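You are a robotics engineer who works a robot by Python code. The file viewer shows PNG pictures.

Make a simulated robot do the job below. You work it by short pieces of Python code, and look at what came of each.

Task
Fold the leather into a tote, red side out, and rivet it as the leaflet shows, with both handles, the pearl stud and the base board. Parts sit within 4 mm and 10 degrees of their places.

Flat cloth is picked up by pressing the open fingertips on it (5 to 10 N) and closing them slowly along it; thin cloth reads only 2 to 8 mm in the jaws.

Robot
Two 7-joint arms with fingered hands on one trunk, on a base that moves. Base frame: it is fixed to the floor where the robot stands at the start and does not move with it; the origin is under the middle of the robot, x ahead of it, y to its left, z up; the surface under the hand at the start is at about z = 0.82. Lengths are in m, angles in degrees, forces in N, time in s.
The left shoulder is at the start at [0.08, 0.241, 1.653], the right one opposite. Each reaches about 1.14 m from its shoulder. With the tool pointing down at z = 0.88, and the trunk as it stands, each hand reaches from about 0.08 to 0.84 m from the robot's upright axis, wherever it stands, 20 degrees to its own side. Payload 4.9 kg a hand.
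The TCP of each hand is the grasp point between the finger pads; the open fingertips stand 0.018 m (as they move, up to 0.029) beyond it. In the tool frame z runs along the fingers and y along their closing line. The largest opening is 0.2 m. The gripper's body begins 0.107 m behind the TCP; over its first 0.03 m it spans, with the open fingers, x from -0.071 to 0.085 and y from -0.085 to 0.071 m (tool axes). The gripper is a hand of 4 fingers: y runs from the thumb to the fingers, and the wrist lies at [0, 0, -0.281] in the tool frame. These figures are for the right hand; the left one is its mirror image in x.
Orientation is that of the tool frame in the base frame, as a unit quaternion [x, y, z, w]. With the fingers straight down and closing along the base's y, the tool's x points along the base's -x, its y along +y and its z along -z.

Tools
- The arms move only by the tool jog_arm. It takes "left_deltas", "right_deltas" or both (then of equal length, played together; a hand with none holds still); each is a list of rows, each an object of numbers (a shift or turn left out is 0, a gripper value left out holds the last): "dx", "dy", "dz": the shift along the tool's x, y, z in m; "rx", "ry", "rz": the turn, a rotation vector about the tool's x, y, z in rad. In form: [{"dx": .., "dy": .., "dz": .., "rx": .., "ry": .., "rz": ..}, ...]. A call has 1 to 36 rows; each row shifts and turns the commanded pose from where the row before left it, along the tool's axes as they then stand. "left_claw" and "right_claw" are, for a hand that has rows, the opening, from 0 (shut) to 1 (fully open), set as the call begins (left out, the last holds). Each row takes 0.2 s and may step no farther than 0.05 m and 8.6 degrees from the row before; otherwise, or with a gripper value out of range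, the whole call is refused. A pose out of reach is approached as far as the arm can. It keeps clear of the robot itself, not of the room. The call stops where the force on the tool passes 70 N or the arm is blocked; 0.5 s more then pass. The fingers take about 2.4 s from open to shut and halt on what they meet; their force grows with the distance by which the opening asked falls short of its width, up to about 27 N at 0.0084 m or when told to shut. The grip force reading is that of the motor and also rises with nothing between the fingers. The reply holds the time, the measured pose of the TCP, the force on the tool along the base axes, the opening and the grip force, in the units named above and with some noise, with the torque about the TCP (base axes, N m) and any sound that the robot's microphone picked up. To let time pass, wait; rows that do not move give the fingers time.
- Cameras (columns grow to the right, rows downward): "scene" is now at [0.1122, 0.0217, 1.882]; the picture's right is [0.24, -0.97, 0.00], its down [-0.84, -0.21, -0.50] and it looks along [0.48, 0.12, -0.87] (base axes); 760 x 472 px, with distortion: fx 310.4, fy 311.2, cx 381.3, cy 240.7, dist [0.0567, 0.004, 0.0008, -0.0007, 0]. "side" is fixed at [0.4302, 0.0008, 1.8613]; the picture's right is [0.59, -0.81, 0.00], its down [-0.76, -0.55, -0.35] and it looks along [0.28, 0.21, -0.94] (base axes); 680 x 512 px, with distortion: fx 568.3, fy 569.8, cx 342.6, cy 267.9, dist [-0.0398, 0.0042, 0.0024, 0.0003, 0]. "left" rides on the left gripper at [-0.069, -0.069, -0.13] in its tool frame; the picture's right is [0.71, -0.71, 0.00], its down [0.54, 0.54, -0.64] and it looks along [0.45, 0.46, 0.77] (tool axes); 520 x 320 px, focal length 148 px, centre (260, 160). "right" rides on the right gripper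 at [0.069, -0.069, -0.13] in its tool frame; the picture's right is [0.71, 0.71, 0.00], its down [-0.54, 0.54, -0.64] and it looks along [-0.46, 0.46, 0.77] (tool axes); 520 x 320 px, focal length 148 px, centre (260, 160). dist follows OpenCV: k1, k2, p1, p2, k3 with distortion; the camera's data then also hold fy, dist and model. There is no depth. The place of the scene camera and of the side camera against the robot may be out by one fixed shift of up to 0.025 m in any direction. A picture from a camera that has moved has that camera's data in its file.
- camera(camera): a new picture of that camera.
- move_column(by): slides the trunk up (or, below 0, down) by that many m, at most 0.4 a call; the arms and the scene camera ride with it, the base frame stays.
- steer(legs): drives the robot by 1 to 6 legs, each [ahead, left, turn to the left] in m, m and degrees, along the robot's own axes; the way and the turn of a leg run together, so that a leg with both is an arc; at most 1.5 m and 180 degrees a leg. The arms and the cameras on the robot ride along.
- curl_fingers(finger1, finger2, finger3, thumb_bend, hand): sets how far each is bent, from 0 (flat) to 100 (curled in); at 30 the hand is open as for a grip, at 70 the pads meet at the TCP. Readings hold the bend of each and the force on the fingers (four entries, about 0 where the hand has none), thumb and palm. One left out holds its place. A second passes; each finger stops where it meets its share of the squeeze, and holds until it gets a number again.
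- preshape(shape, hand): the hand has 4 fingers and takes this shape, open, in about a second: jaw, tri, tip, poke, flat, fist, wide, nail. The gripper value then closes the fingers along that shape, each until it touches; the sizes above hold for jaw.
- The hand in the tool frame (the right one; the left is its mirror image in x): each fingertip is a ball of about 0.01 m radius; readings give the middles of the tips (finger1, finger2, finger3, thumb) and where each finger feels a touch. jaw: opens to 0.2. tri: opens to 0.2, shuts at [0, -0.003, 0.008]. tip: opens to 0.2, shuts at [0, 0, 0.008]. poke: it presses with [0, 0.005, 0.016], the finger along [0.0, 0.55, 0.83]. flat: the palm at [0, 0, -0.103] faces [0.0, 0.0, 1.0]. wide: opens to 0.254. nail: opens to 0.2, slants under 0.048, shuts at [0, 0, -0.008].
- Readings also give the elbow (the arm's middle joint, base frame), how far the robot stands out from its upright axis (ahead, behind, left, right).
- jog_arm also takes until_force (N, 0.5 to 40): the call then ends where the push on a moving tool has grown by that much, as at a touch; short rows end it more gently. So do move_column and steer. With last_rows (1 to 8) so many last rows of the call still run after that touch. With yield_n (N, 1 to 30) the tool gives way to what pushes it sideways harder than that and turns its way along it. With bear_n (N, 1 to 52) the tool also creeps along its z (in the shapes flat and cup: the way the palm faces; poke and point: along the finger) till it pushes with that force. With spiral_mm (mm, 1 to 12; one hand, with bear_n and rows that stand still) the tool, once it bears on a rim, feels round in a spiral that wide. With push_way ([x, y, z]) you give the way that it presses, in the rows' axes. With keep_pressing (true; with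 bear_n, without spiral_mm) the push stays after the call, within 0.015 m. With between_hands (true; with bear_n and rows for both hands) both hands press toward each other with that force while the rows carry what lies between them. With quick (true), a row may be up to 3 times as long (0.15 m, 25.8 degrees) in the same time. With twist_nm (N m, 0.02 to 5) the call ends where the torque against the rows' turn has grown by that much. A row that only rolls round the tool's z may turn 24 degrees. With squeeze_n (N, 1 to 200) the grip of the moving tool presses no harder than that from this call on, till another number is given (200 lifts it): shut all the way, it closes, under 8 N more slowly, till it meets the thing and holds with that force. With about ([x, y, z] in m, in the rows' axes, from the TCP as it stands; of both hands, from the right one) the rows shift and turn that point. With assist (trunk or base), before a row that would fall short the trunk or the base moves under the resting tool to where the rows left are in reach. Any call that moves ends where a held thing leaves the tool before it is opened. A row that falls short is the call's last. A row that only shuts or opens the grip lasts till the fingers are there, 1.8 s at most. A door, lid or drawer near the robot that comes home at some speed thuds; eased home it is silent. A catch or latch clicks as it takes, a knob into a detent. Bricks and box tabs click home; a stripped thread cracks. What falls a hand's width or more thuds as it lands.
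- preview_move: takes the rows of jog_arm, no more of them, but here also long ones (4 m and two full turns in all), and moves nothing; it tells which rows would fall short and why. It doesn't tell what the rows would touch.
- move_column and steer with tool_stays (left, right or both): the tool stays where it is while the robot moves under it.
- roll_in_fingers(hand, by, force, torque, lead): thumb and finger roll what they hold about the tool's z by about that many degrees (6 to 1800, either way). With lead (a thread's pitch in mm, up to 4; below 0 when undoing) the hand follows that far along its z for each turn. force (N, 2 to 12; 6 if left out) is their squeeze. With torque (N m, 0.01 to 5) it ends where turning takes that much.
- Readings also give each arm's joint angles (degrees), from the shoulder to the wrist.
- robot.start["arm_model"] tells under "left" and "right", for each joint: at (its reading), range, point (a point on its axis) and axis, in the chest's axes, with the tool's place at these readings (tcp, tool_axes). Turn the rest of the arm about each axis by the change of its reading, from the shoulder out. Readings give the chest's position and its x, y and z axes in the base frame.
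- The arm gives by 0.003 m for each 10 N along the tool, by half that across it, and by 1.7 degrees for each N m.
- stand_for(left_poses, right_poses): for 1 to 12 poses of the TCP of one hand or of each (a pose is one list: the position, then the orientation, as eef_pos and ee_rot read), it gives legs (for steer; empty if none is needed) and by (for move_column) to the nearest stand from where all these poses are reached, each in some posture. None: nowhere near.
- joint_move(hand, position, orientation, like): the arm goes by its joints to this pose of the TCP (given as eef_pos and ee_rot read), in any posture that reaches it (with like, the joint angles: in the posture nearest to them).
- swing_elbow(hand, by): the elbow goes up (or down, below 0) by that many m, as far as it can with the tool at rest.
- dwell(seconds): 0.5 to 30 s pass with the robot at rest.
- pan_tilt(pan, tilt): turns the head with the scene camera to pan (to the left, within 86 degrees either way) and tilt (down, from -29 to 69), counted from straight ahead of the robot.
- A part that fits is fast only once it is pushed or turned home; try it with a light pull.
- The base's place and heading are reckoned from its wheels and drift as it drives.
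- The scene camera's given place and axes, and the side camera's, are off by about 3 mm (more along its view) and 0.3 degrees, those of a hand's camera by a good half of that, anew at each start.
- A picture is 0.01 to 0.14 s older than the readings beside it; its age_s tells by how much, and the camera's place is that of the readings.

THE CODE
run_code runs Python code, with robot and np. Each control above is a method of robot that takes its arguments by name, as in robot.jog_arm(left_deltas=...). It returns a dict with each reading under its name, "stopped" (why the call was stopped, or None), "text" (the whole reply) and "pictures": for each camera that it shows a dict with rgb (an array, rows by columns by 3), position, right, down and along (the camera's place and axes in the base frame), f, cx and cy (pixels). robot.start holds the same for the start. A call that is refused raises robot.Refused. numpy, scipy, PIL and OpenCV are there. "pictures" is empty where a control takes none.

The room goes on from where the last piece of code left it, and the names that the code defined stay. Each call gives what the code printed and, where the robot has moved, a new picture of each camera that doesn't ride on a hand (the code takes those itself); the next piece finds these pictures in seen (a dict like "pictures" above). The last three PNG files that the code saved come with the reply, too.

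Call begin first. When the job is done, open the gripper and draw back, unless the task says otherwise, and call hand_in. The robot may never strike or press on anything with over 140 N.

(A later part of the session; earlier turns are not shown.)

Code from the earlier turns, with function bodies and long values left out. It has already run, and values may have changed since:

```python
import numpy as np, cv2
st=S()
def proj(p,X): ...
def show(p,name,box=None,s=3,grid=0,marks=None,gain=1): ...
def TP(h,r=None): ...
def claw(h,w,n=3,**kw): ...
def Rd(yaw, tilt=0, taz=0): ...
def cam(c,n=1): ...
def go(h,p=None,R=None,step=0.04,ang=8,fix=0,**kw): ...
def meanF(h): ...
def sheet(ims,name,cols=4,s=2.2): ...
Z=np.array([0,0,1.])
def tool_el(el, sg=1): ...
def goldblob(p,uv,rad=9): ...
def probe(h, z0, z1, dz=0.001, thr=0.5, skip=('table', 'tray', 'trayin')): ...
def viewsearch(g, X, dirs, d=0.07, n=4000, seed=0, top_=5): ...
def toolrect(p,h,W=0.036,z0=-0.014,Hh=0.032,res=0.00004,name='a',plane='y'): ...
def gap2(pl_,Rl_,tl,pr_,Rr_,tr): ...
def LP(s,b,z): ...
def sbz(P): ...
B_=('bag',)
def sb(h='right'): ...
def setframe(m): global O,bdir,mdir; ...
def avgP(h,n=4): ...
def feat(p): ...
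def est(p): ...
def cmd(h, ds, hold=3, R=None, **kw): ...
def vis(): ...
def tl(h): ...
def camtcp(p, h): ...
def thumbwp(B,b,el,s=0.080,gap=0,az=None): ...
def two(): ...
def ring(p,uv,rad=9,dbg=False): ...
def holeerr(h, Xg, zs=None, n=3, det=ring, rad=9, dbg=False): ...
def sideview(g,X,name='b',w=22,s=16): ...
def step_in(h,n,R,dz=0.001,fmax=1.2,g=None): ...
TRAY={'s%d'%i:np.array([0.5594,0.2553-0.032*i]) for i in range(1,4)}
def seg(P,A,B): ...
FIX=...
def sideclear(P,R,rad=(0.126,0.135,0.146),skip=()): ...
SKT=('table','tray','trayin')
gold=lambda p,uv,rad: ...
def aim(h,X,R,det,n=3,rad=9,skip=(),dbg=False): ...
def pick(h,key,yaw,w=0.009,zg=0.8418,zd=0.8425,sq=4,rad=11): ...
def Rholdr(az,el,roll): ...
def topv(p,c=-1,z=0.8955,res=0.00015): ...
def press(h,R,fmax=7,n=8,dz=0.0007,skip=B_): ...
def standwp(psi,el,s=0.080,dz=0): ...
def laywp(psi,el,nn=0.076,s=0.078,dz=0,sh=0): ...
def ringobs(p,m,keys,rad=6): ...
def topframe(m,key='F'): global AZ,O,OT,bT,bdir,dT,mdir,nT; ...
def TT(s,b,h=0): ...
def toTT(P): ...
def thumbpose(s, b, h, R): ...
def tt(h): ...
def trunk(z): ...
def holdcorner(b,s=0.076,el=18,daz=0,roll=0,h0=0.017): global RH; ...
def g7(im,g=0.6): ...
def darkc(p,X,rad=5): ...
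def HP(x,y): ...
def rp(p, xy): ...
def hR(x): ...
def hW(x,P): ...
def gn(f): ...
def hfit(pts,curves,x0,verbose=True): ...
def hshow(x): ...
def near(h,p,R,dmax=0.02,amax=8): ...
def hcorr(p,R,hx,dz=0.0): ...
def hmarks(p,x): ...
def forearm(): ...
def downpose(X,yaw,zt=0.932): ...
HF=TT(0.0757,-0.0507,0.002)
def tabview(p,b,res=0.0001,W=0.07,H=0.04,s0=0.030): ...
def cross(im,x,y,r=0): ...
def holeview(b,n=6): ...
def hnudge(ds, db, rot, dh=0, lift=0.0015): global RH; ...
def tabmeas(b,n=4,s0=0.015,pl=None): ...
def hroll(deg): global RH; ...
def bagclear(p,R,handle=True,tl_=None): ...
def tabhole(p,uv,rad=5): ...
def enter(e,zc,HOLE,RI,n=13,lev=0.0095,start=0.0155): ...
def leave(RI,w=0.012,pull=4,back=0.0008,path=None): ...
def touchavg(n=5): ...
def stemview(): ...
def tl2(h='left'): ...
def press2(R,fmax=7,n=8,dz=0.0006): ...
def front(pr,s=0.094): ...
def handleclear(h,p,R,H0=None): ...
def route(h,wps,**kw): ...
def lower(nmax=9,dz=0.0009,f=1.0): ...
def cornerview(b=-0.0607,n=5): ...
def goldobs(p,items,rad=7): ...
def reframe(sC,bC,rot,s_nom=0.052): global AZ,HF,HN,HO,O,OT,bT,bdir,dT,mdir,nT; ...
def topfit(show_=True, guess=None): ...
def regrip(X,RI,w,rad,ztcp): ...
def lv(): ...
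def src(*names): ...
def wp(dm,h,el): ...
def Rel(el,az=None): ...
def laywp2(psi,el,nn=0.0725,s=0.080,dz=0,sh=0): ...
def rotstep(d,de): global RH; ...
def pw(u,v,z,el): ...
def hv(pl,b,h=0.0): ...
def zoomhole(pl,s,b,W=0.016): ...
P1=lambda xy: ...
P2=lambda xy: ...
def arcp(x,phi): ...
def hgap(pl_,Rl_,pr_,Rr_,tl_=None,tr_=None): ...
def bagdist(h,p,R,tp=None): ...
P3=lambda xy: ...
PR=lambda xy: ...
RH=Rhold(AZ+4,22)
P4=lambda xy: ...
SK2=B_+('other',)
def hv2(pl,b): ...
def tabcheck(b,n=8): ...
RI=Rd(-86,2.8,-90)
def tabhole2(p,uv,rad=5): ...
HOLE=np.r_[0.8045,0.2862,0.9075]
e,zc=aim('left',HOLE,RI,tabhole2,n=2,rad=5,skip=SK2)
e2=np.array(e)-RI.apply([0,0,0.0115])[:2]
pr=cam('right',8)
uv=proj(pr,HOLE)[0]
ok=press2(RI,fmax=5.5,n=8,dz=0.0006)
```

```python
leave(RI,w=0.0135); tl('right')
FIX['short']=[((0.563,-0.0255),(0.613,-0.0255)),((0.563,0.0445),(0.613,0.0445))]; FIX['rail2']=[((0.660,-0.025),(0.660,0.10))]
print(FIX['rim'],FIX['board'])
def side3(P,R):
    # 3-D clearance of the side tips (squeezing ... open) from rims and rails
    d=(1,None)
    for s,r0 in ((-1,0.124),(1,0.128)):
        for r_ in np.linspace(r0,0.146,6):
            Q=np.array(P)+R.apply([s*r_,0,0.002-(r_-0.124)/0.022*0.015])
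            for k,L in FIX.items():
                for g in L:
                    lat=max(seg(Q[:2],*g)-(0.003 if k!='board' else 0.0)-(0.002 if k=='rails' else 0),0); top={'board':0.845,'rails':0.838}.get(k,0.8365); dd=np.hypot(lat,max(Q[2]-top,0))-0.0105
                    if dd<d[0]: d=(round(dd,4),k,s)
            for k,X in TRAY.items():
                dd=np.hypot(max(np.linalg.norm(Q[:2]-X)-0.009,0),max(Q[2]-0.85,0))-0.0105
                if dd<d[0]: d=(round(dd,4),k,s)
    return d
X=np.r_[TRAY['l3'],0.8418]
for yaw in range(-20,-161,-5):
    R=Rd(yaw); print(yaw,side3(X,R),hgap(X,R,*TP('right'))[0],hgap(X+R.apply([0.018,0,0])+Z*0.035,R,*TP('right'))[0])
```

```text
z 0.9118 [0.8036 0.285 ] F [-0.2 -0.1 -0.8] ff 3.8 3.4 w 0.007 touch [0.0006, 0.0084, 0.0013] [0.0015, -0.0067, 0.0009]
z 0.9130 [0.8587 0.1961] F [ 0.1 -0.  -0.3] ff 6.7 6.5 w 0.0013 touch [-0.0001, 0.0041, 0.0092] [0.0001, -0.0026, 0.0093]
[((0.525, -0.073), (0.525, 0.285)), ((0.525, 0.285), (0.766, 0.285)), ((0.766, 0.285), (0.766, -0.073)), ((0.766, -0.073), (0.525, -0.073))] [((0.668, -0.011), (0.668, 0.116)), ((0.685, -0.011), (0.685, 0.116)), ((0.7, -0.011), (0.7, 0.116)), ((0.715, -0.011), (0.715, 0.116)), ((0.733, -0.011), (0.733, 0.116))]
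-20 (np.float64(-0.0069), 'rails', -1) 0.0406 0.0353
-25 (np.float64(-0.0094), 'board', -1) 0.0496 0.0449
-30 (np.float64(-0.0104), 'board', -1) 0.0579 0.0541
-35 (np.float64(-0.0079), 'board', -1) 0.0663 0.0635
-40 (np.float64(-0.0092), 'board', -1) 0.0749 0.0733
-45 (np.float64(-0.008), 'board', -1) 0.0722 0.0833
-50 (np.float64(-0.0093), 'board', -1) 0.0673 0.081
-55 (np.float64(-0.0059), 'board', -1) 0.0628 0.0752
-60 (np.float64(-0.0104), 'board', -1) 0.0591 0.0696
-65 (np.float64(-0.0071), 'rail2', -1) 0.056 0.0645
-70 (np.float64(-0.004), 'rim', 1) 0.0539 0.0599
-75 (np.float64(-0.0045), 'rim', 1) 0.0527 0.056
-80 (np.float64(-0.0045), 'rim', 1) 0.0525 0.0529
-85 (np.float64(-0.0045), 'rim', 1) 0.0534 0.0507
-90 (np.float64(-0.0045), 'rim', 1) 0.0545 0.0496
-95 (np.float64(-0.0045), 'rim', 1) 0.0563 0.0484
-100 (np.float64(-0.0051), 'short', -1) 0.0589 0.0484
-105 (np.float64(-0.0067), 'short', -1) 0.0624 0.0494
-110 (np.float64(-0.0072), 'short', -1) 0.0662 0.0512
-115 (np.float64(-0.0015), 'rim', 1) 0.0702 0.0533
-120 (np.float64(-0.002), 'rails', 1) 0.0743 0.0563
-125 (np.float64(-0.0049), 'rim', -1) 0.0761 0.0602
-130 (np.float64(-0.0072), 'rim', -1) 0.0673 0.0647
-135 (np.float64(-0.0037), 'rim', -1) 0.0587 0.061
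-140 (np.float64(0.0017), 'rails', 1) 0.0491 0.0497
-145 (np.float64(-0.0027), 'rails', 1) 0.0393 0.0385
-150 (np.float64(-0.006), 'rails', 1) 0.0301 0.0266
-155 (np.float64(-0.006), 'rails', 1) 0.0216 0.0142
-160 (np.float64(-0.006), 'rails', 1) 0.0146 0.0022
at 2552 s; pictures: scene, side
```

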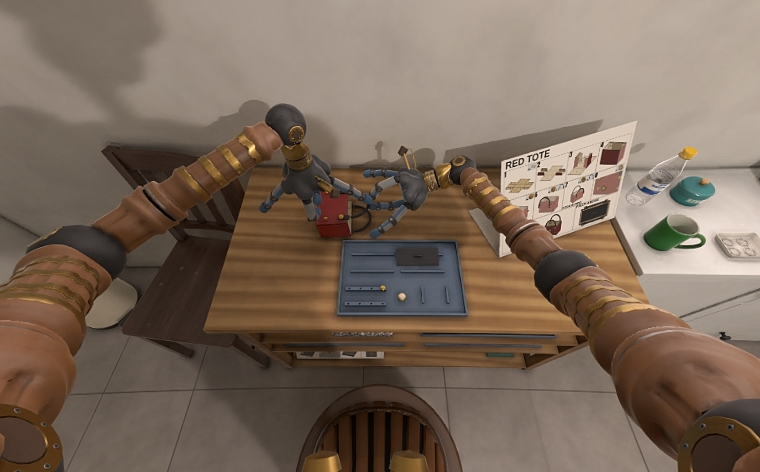

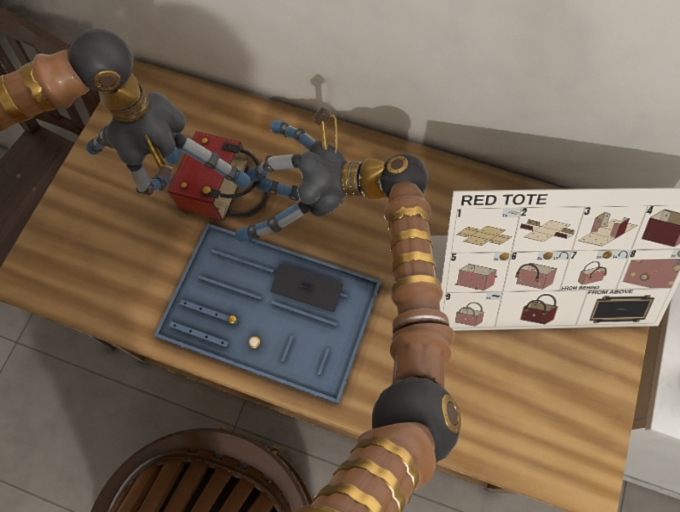

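```python
route('left',[((0.76,0.45,0.965),Rd(-95,4,0)),((0.63,0.43,0.945),Rd(-110,8,0))],step=0.03,skip=B_); trunk(1.51); tl('right')
route('left',[((0.605,0.33,0.91),Rd(-139,4,0)),((0.61,0.20,0.885),Rd(-139))],step=0.025,skip=B_+SKT)
R=Rd(-139); X=np.r_[TRAY['l3'],0.8425]; xo=R.apply([0.018,0,0])
go('left',X+xo+[0,0,0.035],R,step=0.03,skip=SKT); claw('left',0.0125,n=4,squeeze_n=200,skip=SKT); go('left',X+xo+[0,0,0.015],R,step=0.01,skip=SKT)
e,zc=aim('left',X,R,gold,rad=13,skip=SKT,dbg=True); print(e+xo[:2])
```

```text
route gap 0.046
z 0.9120 [0.858  0.1962] F [-0.2  0.3  0.3] ff 6.6 6.5 w 0.0013 touch [0.0006, 0.0051, 0.0083] [-0.0001, -0.0029, 0.0092]
route gap 0.071
aim [[-14.2, -12.2], [-13.0, -13.2], [-13.0, -12.4]] [0.6043 0.1585 0.8425] 0.8574
[ 0.0001 -0.0008]
at 2566 s; pictures: scene, side, a.png
```

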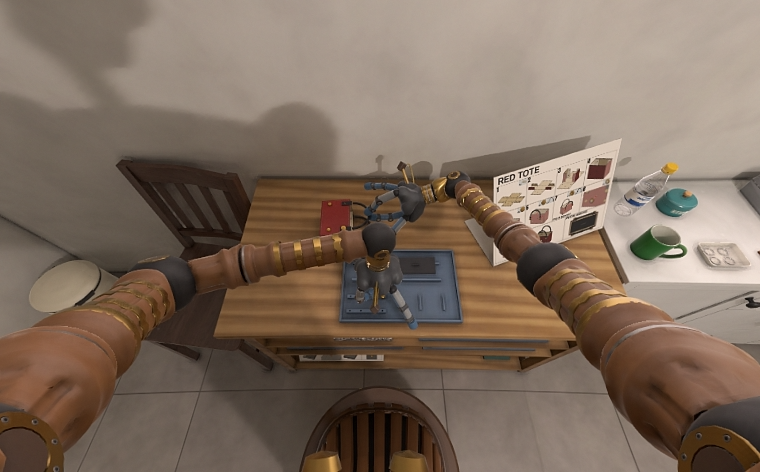

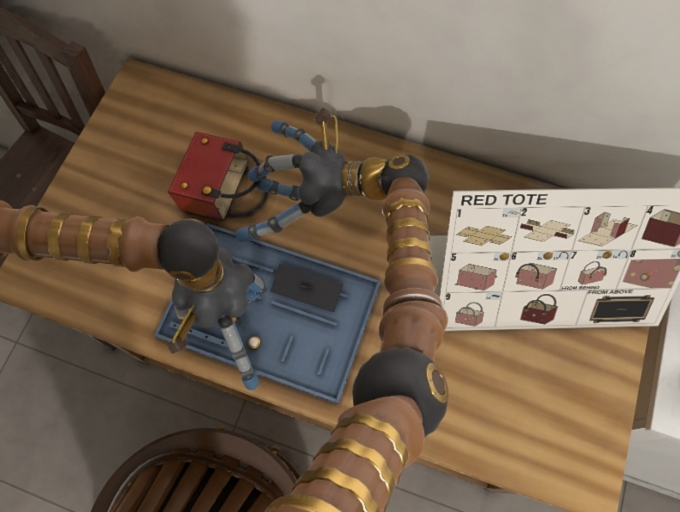

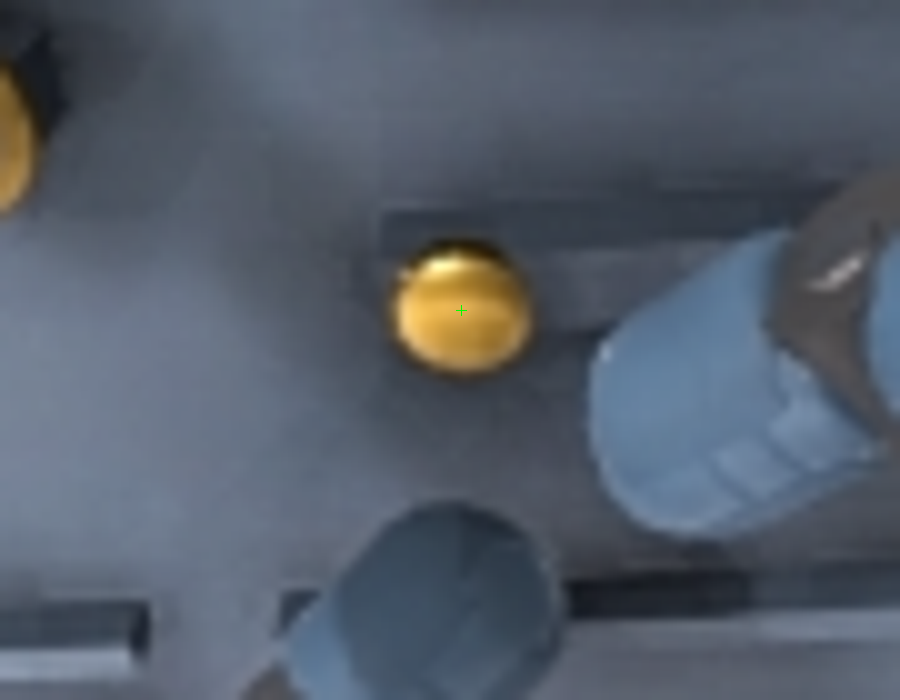

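```python
h='left'; e3=e+R.apply([0.0004,0,0])[:2]
cmd(h,[np.r_[e3/2,0]]*2+[(0,0,(0.8424-zc)/3)]*3,R=R,skip=SKT); tl2(); print(st.r['left_finger forces'])
claw(h,0,n=8,squeeze_n=4,skip=SKT); tl(h); print(st.r['left_finger forces'])
for i in range(4):
    if meanF(h)[2]>1.2: break
    cmd(h,[(0,0,-0.0007)],R=R,skip=SKT); tl(h)
print(st.r[h+'_finger forces'])
cmd(h,[(0,0,0.004)]*3+[(0,0,0.012)]*2,R=R,skip=SKT); tl(h); TRAY.pop('l3')
show(cam('left',4),'a',(215,100,305,190),9); tl('right')
```

```text
z 0.8439 [0.6031 0.1599] F [ 0.1 -0.1 -0.1] [0.0, 0.1, 0.0, 0.0, 0.0, 0.1] w 0.0136
[0.0, 0.1, 0.0, 0.0, 0.0, 0.1]
z 0.8437 [0.6031 0.1597] F [-0.1 -0.   0.2] ff 3.7 3.9 w 0.0066 touch [0.0002, 0.0084, 0.0022] [-0.0008, -0.0072, 0.0011]
[0.1, 3.7, 0.0, 0.0, 3.9, 0.0]
z 0.8435 [0.6031 0.1596] F [0.1 0.7 1.3] ff 4.1 4.6 w 0.0068 touch [0.0, 0.008, 0.0019] [-0.0004, -0.0072, 0.0015]
[0.1, 4.1, 0.1, 0.1, 4.6, 0.0]
z 0.8773 [0.606  0.1585] F [0.1 0.1 0.3] ff 3.8 3.7 w 0.0065 touch [0.0015, 0.0075, 0.0017] [0.001, -0.0073, 0.0018]
z 0.9125 [0.8591 0.1955] F [ 0.   0.  -0.1] ff 6.3 6.2 w 0.0014 touch [0.0002, 0.0053, 0.0093] [-0.0001, -0.0024, 0.0092]
at 2573 s; pictures: scene, side, a.png
```

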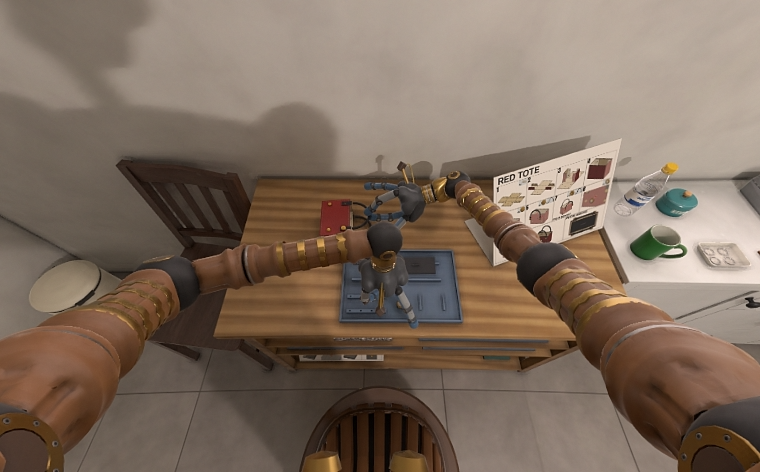

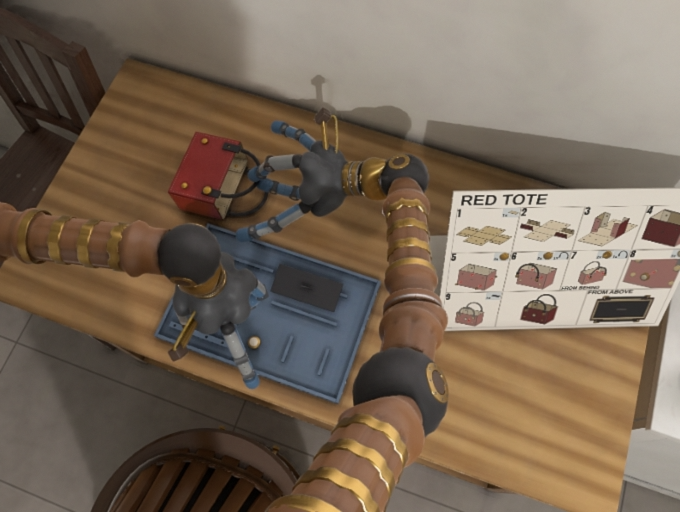

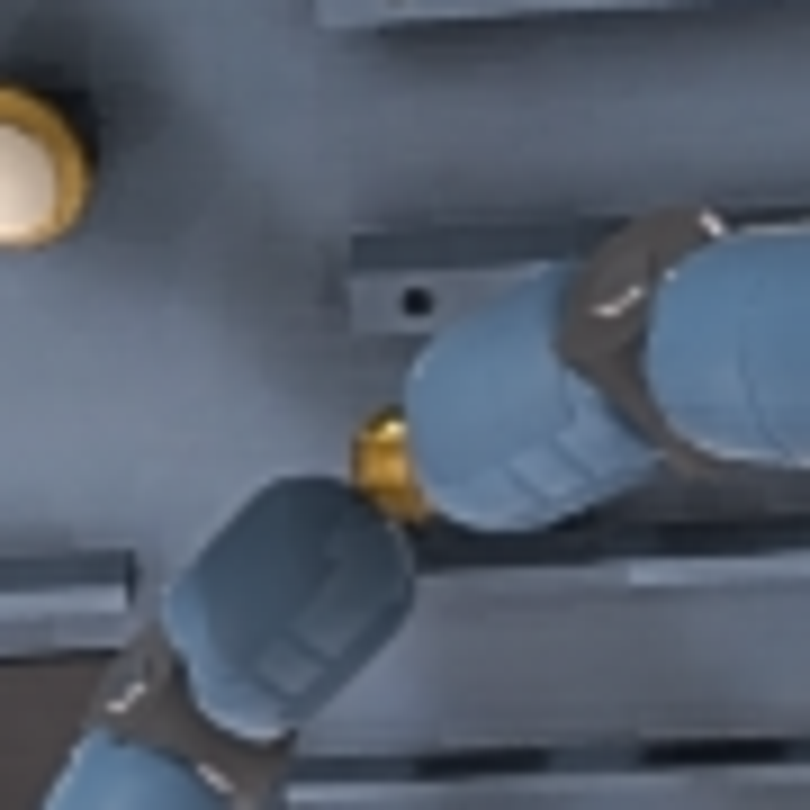

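```python
cmd(h,[(0,0,-0.006)]*3,R=R,skip=SKT); tl(h)
for i in range(3):
    d=np.array([0.6031,0.1597])-TP(h)[0][:2]
    if np.linalg.norm(d)<0.0008: break
    cmd(h,[np.r_[d*0.7,0]],R=R,skip=SKT); tl(h)
for i in range(12):
    cmd(h,[(0,0,-0.0015)],R=R,hold=3,skip=SKT); tl(h)
    if meanF(h)[2]>1.0 or TP(h)[0][2]<0.8425: break
```

```text
z 0.8611 [0.6053 0.1594] F [-0.1 -0.4 -0.1] ff 3.9 3.7 w 0.0065 touch [0.0015, 0.0079, 0.002] [-0.0005, -0.0067, 0.0019]
z 0.8605 [0.6025 0.1588] F [-0.3 -0.3 -0.3] ff 3.8 3.8 w 0.0065 touch [0.0015, 0.0079, 0.0011] [0.001, -0.0068, 0.0018]
z 0.8610 [0.603  0.1593] F [-0.1 -0.1  0.4] ff 3.8 3.9 w 0.0065 touch [0.0011, 0.0082, 0.002] [-0.0009, -0.0069, 0.002]
z 0.8583 [0.6041 0.1599] F [ 0.1 -0.1  0.2] ff 3.8 3.8 w 0.0065 touch [0.0007, 0.0082, 0.0016] [0.0006, -0.0072, 0.0018]
z 0.8570 [0.6024 0.1601] F [0.1 0.2 0.2] ff 3.7 3.8 w 0.0065 touch [0.0014, 0.0085, 0.002] [0.0002, -0.0068, 0.0019]
z 0.8561 [0.6018 0.1601] F [ 0.2 -0.  -0. ] ff 3.8 3.8 w 0.0065 touch [0.0014, 0.0085, 0.0022] [0.0008, -0.0067, 0.0021]
z 0.8544 [0.6021 0.1596] F [ 0.4  0.3 -0.2] ff 3.8 3.8 w 0.0065 touch [0.0001, 0.0089, 0.0021] [0.0, -0.0063, 0.0024]
z 0.8538 [0.6013 0.1599] F [-0.2 -0.3 -0.4] ff 3.8 3.8 w 0.0065 touch [0.0007, 0.0079, 0.0018] [0.0006, -0.0072, 0.0014]
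z 0.8513 [0.6031 0.1602] F [ 0.8 -0.3  1.4] ff 5.0 4.2 w 0.0065 touch [0.0009, 0.0074, 0.0026] [0.001, -0.0072, 0.0018]
at 2581 s; pictures: scene, side
```

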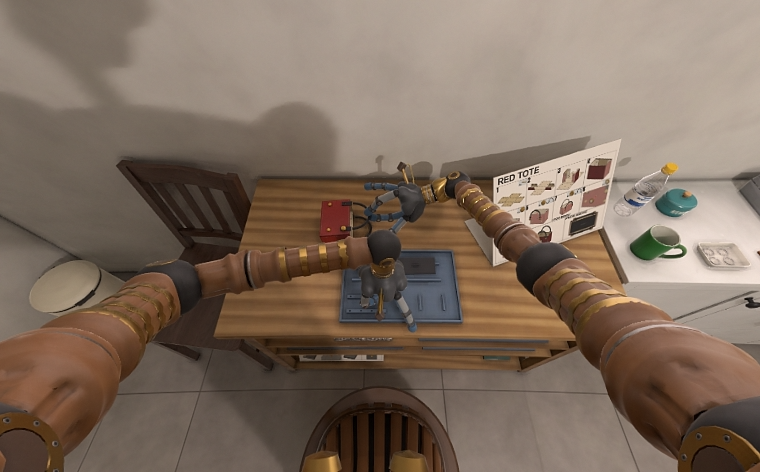

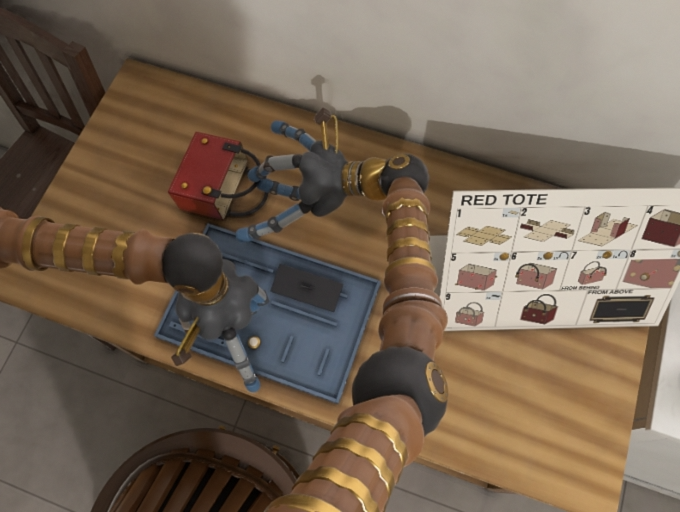

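```python
cmd(h,[(0,0,0.0015),(0.0011,-0.0004,0)],R=R,skip=SKT); tl(h)
for i in range(12):
    cmd(h,[(0,0,-0.0011)],R=R,hold=3,skip=SKT); tl(h)
    if meanF(h)[2]>1.0 or TP(h)[0][2]<0.8425: break
```

```text
z 0.8531 [0.6029 0.1595] F [-0.1  0.1  0.1] ff 4.5 4.6 w 0.0065 touch [0.002, 0.0078, 0.0013] [0.0009, -0.0065, 0.0024]
z 0.8520 [0.6048 0.16  ] F [-0.2 -0.  -0. ] ff 4.0 4.0 w 0.0066 touch [0.0015, 0.0077, 0.0014] [-0.0015, -0.0056, 0.0009]
z 0.8519 [0.6031 0.1603] F [ 0.3 -0.3  0.2] ff 4.0 4.0 w 0.0065 touch [0.0005, 0.0069, 0.0022] [-0.0016, -0.0059, 0.0012]
z 0.8506 [0.6042 0.1589] F [-0.6  0.3  0.2] ff 4.1 4.1 w 0.0065 touch [0.0005, 0.0081, 0.0014] [-0.001, -0.0061, 0.0008]
z 0.8487 [0.6046 0.1591] F [-0.  -0.1  0.1] ff 4.1 4.1 w 0.0053 touch [0.0013, 0.0083, 0.0031] [0.0001, -0.0064, 0.0026]
z 0.8476 [0.6038 0.1583] F [-0.  -0.2  0. ] ff 5.0 5.1 w 0.0059 touch [0.001, 0.0089, 0.0014] [-0.0002, -0.0075, 0.0023]
z 0.8457 [0.6043 0.1603] F [ 0.1  0.2 -0.2] ff 4.9 5.1 w 0.0058 touch [-0.0003, 0.0083, 0.0015] [0.0, -0.0062, 0.0016]
z 0.8453 [0.604  0.1603] F [ 0.2  0.3 -0.2] ff 4.9 4.9 w 0.0058 touch [-0.0001, 0.0081, 0.0017] [-0.0003, -0.0071, 0.0024]
z 0.8439 [0.6032 0.1605] F [ 0.1  0.3 -0.2] ff 4.9 4.8 w 0.0058 touch [-0.0011, 0.0079, 0.0015] [0.0004, -0.0072, 0.0018]
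z 0.8436 [0.6033 0.1604] F [-0.   0.5  0.8] ff 5.3 5.4 w 0.0062 touch [-0.0002, 0.0081, 0.0023] [-0.0005, -0.007, 0.0017]
z 0.8447 [0.6052 0.1583] F [ 0.2 -0.8  4.1] ff 6.4 5.7 w 0.0066 touch [0.0008, 0.0081, 0.0027] [0.0011, -0.007, 0.003]
at 2591 s; pictures: scene, side
```

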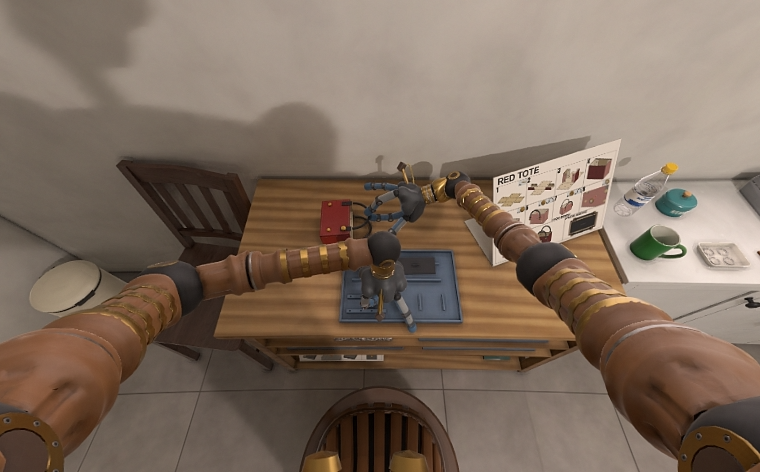

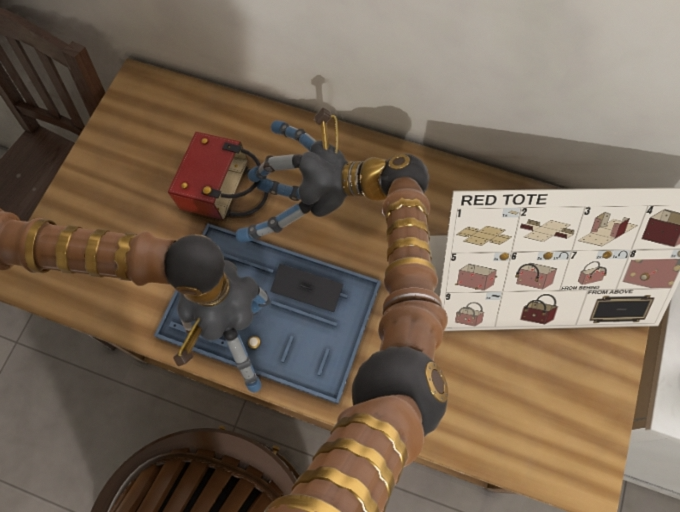

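```python
cmd(h,[(0,0,0.001)],R=R,skip=SKT); claw(h,0.0125,n=5,skip=SKT); tl2()
for i in range(5):
    d=np.array([0.6037,0.1594])-TP(h)[0][:2]
    cmd(h,[np.r_[d*0.4,-0.0009]],R=R,hold=4,skip=SKT); tl2()
    if meanF(h)[2]>0.9 or TP(h)[0][2]<0.8417: break
claw(h,0,n=8,squeeze_n=4,skip=SKT); tl(h); print(st.r['left_finger forces'])
```

```text
z 0.8435 [0.6034 0.1604] F [-0.3 -0.4  0.7] [0.0, 0.0, 0.0, 0.1, 0.2, 0.1] w 0.0116
z 0.8420 [0.6031 0.158 ] F [ 0.  -0.  -0.2] [0.1, 0.0, 0.0, 0.0, 0.0, 0.0] w 0.0116
z 0.8428 [0.6042 0.1588] F [ 0.2 -0.1 -0.2] [0.1, 0.0, 0.1, 0.0, 0.0, 0.1] w 0.0116
z 0.8402 [0.6043 0.1604] F [ 0.2 -0.1  1.4] [0.0, 0.5, 0.0, 0.0, 0.0, 0.0] w 0.0132
z 0.8404 [0.6044 0.1603] F [-0.2 -0.   1.9] ff 3.4 3.0 w 0.01 touch [0.0002, 0.0066, -0.002] [-0.0005, -0.0071, -0.0022]
[0.0, 3.4, 0.0, 0.1, 3.0, 0.1]
at 2599 s; pictures: scene, side
```

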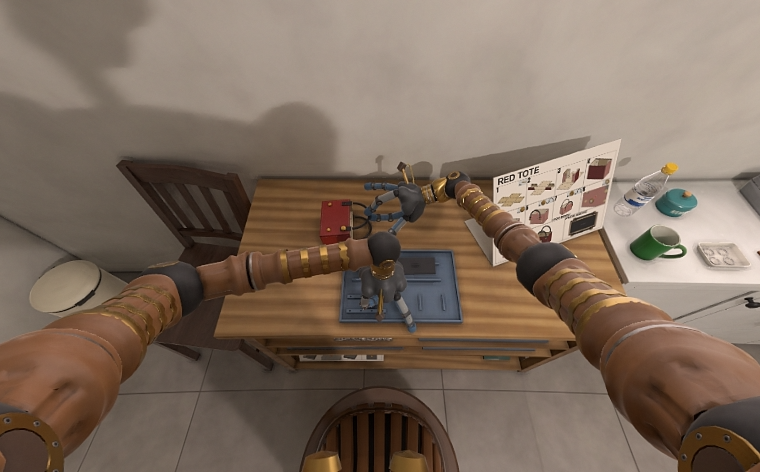

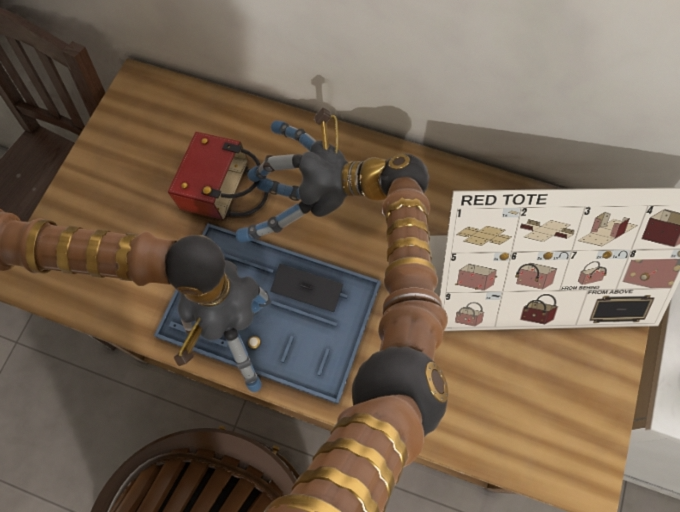

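```python
for k in range(3):
    claw(h,0.0125,n=5,skip=SKT); z=TP(h)[0][2]
    if k==0: cmd(h,[(-0.0004,-0.0005,0.0014)],R=R,hold=4,skip=SKT)
    else: cmd(h,[(0,0,0.8415-z)],R=R,hold=4,skip=SKT)
    claw(h,0,n=8,squeeze_n=4,skip=SKT); tl(h)
    if 0.0078<st.r['left_gripper_width']<0.0095: break
cmd(h,[(0,0,0.004)]*3+[(0,0,0.012)]*2,R=R,skip=SKT); tl(h)
show(cam('left',4),'a',(215,100,305,190),9)
```

```text
z 0.8423 [0.6045 0.16  ] F [-0.3  0.5  3.2] ff 6.2 6.4 w 0.0063 touch [-0.0002, 0.0071, 0.0006] [-0.0004, -0.0075, 0.0008]
z 0.8430 [0.6035 0.159 ] F [ 0.2 -0.   1.4] ff 4.7 4.3 w 0.0069 touch [-0.0003, 0.0084, 0.0009] [0.0007, -0.0072, 0.0008]
z 0.8409 [0.6037 0.1598] F [0.3 0.  1.6] ff 4.4 4.2 w 0.008 touch [-0.0006, 0.0077, 0.0002] [0.0007, -0.0067, -0.0007]
z 0.8769 [0.6029 0.1611] F [0.5 0.2 0.2] ff 3.8 3.8 w 0.008 touch [0.0004, 0.0079, 0.0002] [-0.0005, -0.0068, -0.0004]
at 2617 s; pictures: scene, side, a.png
```

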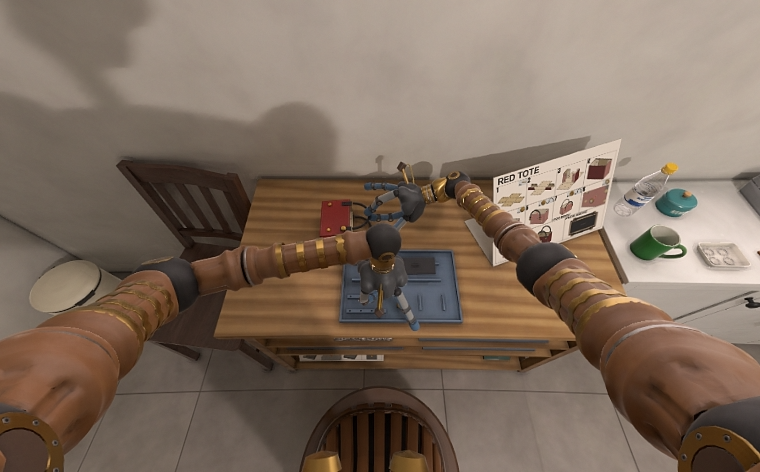

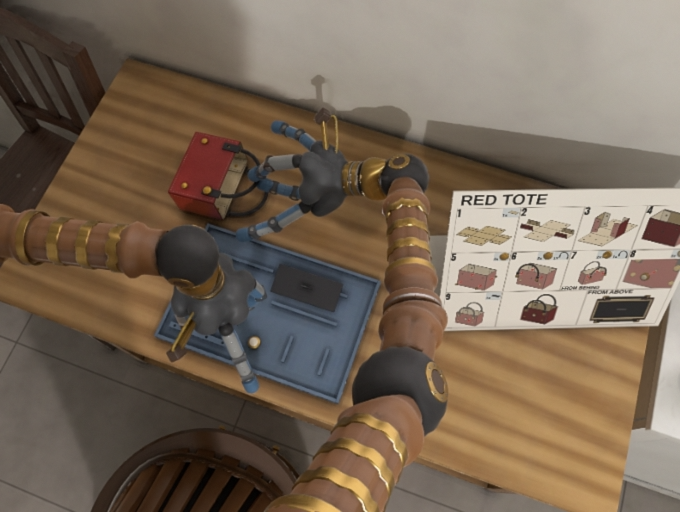

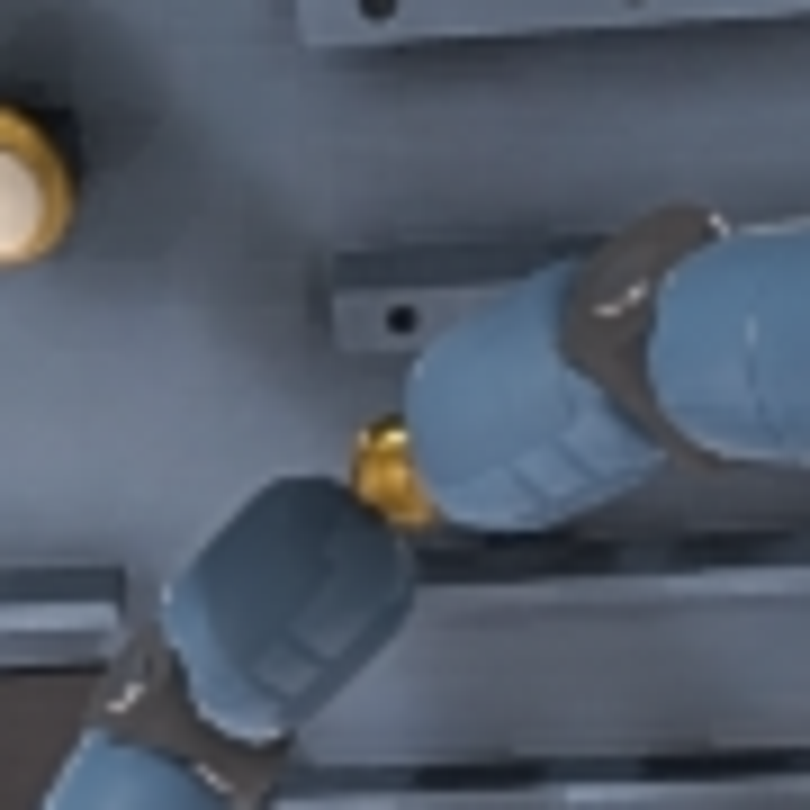

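```python
route('left',[((0.605,0.33,0.915),Rd(-125,4,0)),((0.63,0.43,0.955),Rd(-85,8,0))],step=0.015,ang=4,skip=B_+SKT); trunk(1.45); tl('right')
pf,Rf=downpose(HF,-48,0.936)
route('left',[((0.66,0.45,0.965),Rd(-70,8,0)),((0.78,0.45,0.965),Rd(-55,3,0)),(pf+Z*0.015,Rf),(pf,Rf)],step=0.015,ang=4,skip=B_); plf=cam('left',8)
sheet([hv2(plf,-0.0507)],'a',cols=1,s=1.2); tl('left'); tl('right')
```

```text
route gap 0.076
z 0.9139 [0.8582 0.197 ] F [0.1 0.7 0.1] ff 6.5 6.3 w 0.0018 touch [-0.0008, 0.0057, 0.0088] [-0.0008, -0.0029, 0.0095]
route gap 0.065
z 0.9360 [0.9101 0.3946] F [-0.1  0.  -0.4] ff 3.1 3.0 w 0.008 touch [0.0003, 0.0082, 0.0012] [0.0003, -0.0075, 0.0018]
z 0.9125 [0.858  0.1954] F [-0.1  0.3  0. ] ff 6.1 6.1 w 0.0018 touch [-0.0002, 0.0049, 0.0089] [-0.0003, -0.0023, 0.0095]
at 2630 s; pictures: scene, side, a.png
```

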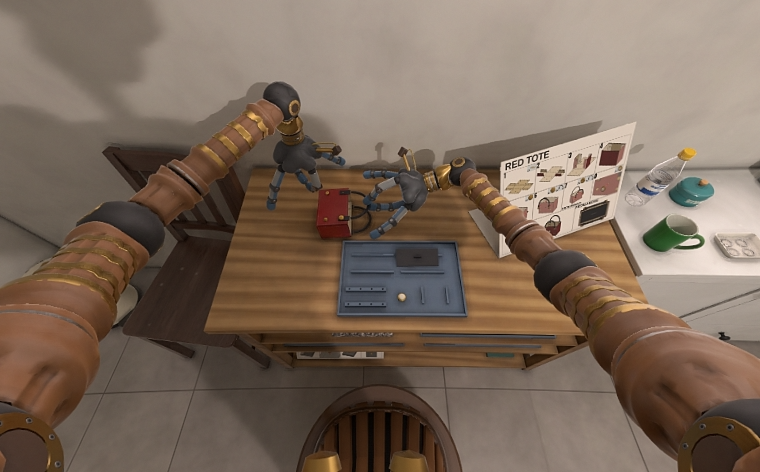

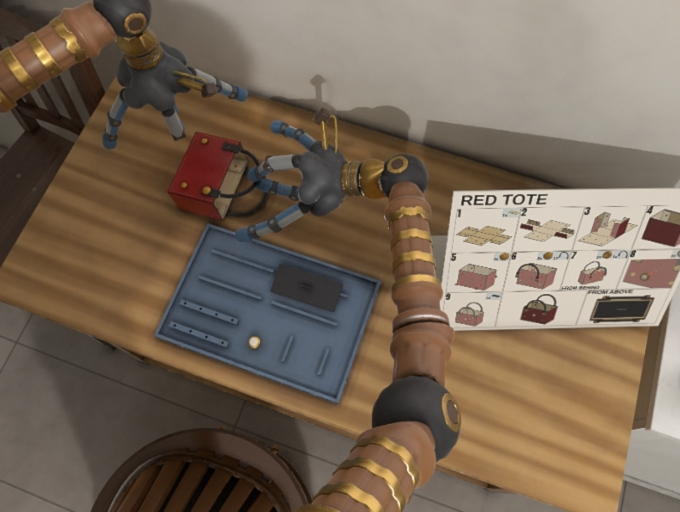

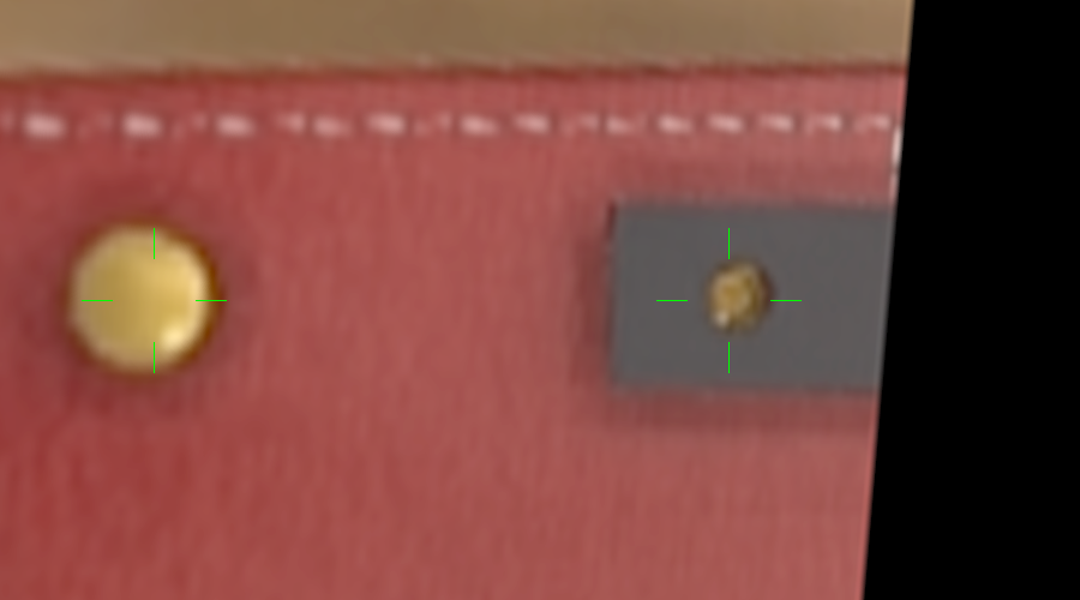

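```python
hnudge(-0.0006,0,-0.65,lift=0.0)
plf=cam('left',8); sheet([hv2(plf,-0.0507)],'a',cols=1,s=1.2); tl('left')
```

```text
z 0.9134 [0.8594 0.197 ] F [-0.2  0.  -0.2] ff 5.9 6.0 w 0.0018 touch [0.0002, 0.0049, 0.0092] [0.0001, -0.0032, 0.0089]
z 0.9360 [0.9101 0.3947] F [-0.   0.1  0.1] ff 3.1 3.0 w 0.008 touch [-0.0001, 0.008, 0.0007] [0.0001, -0.0064, 0.0008]
at 2631 s; pictures: scene, side, a.png
```

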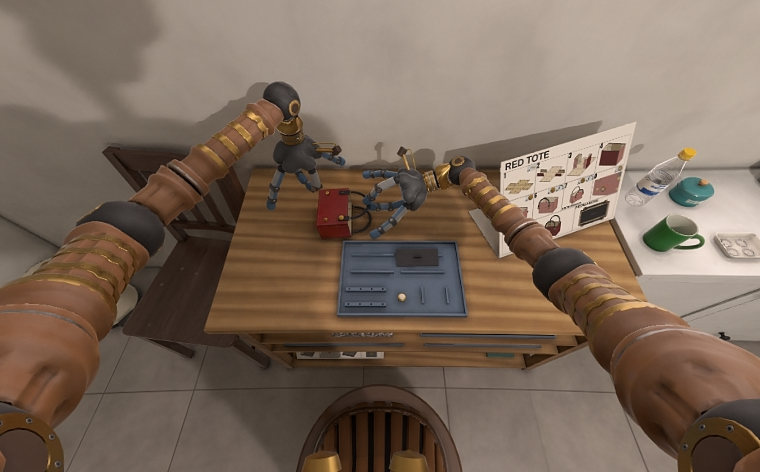

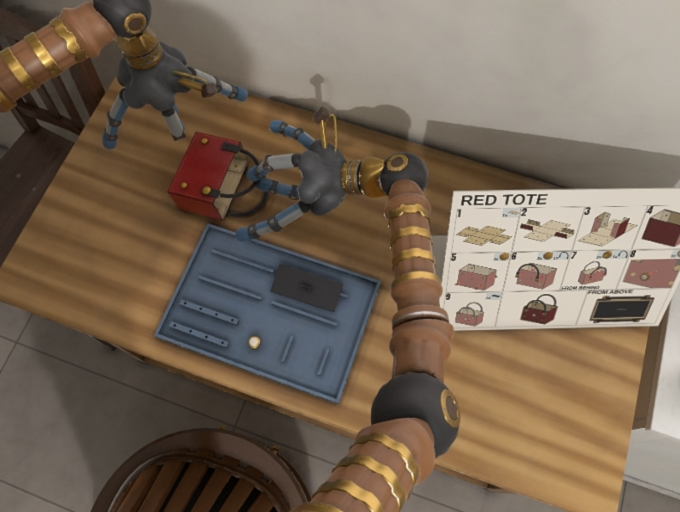

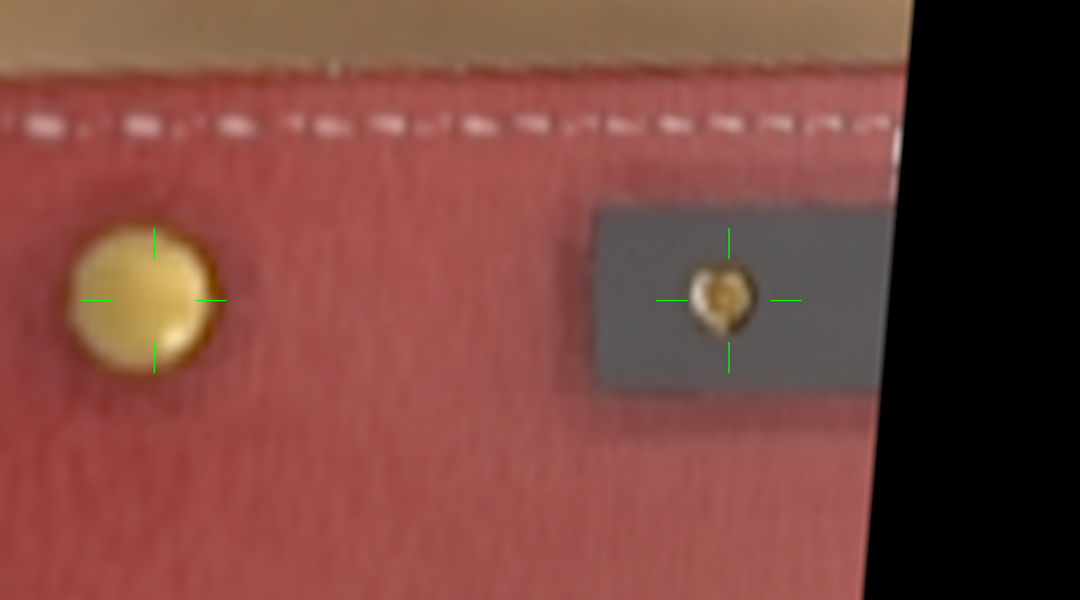

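```python
HOLE=TT(0.0752,-0.0507,0.0025); print(HOLE); HOLE[2]=0.9078; RI=Rd(-89,2.8,-90); xax=RI.apply([1,0,0])
route('left',[(np.array([0.905,0.38,0.945]),Rd(-85)),(HOLE+xax*0.04+Z*0.028,RI),(HOLE+xax*0.018+Z*0.021,RI)],step=0.012,ang=4,skip=SK2,mingap=0.012)
e,zc=aim('left',HOLE,RI,tabhole2,n=3,rad=5,skip=SK2,dbg=True); print(e,zc,e+xax[:2]*0.018); tl('right'); tl('left')
pr=cam('right',8); uv=proj(pr,HOLE)[0]; show(pr,'b',(uv[0]-30,uv[1]-30,uv[0]+30,uv[1]+25),15,marks=[uv],gain=1.4)
```

```text
[0.9046 0.2888 0.9065]
route gap 0.024
aim [[1.6, -18.4], [1.3, -18.8], [1.1, -18.7]] [0.9058 0.2878 0.9078] 0.928
[ 0.0013 -0.0186] 0.9279999999999999 [ 0.001  -0.0007]
z 0.9134 [0.8595 0.1968] F [-0.5  0.1  0. ] ff 6.2 6.2 w 0.0019 touch [0.0004, 0.0052, 0.0094] [0.0002, -0.0028, 0.0086]
z 0.9283 [0.9047 0.3065] F [-0.1  0.1 -0.1] ff 3.4 3.4 w 0.008 touch [0.0, 0.0085, 0.0006] [-0.0002, -0.0065, 0.001]
at 2639 s; pictures: scene, side, a.png, b.png
```

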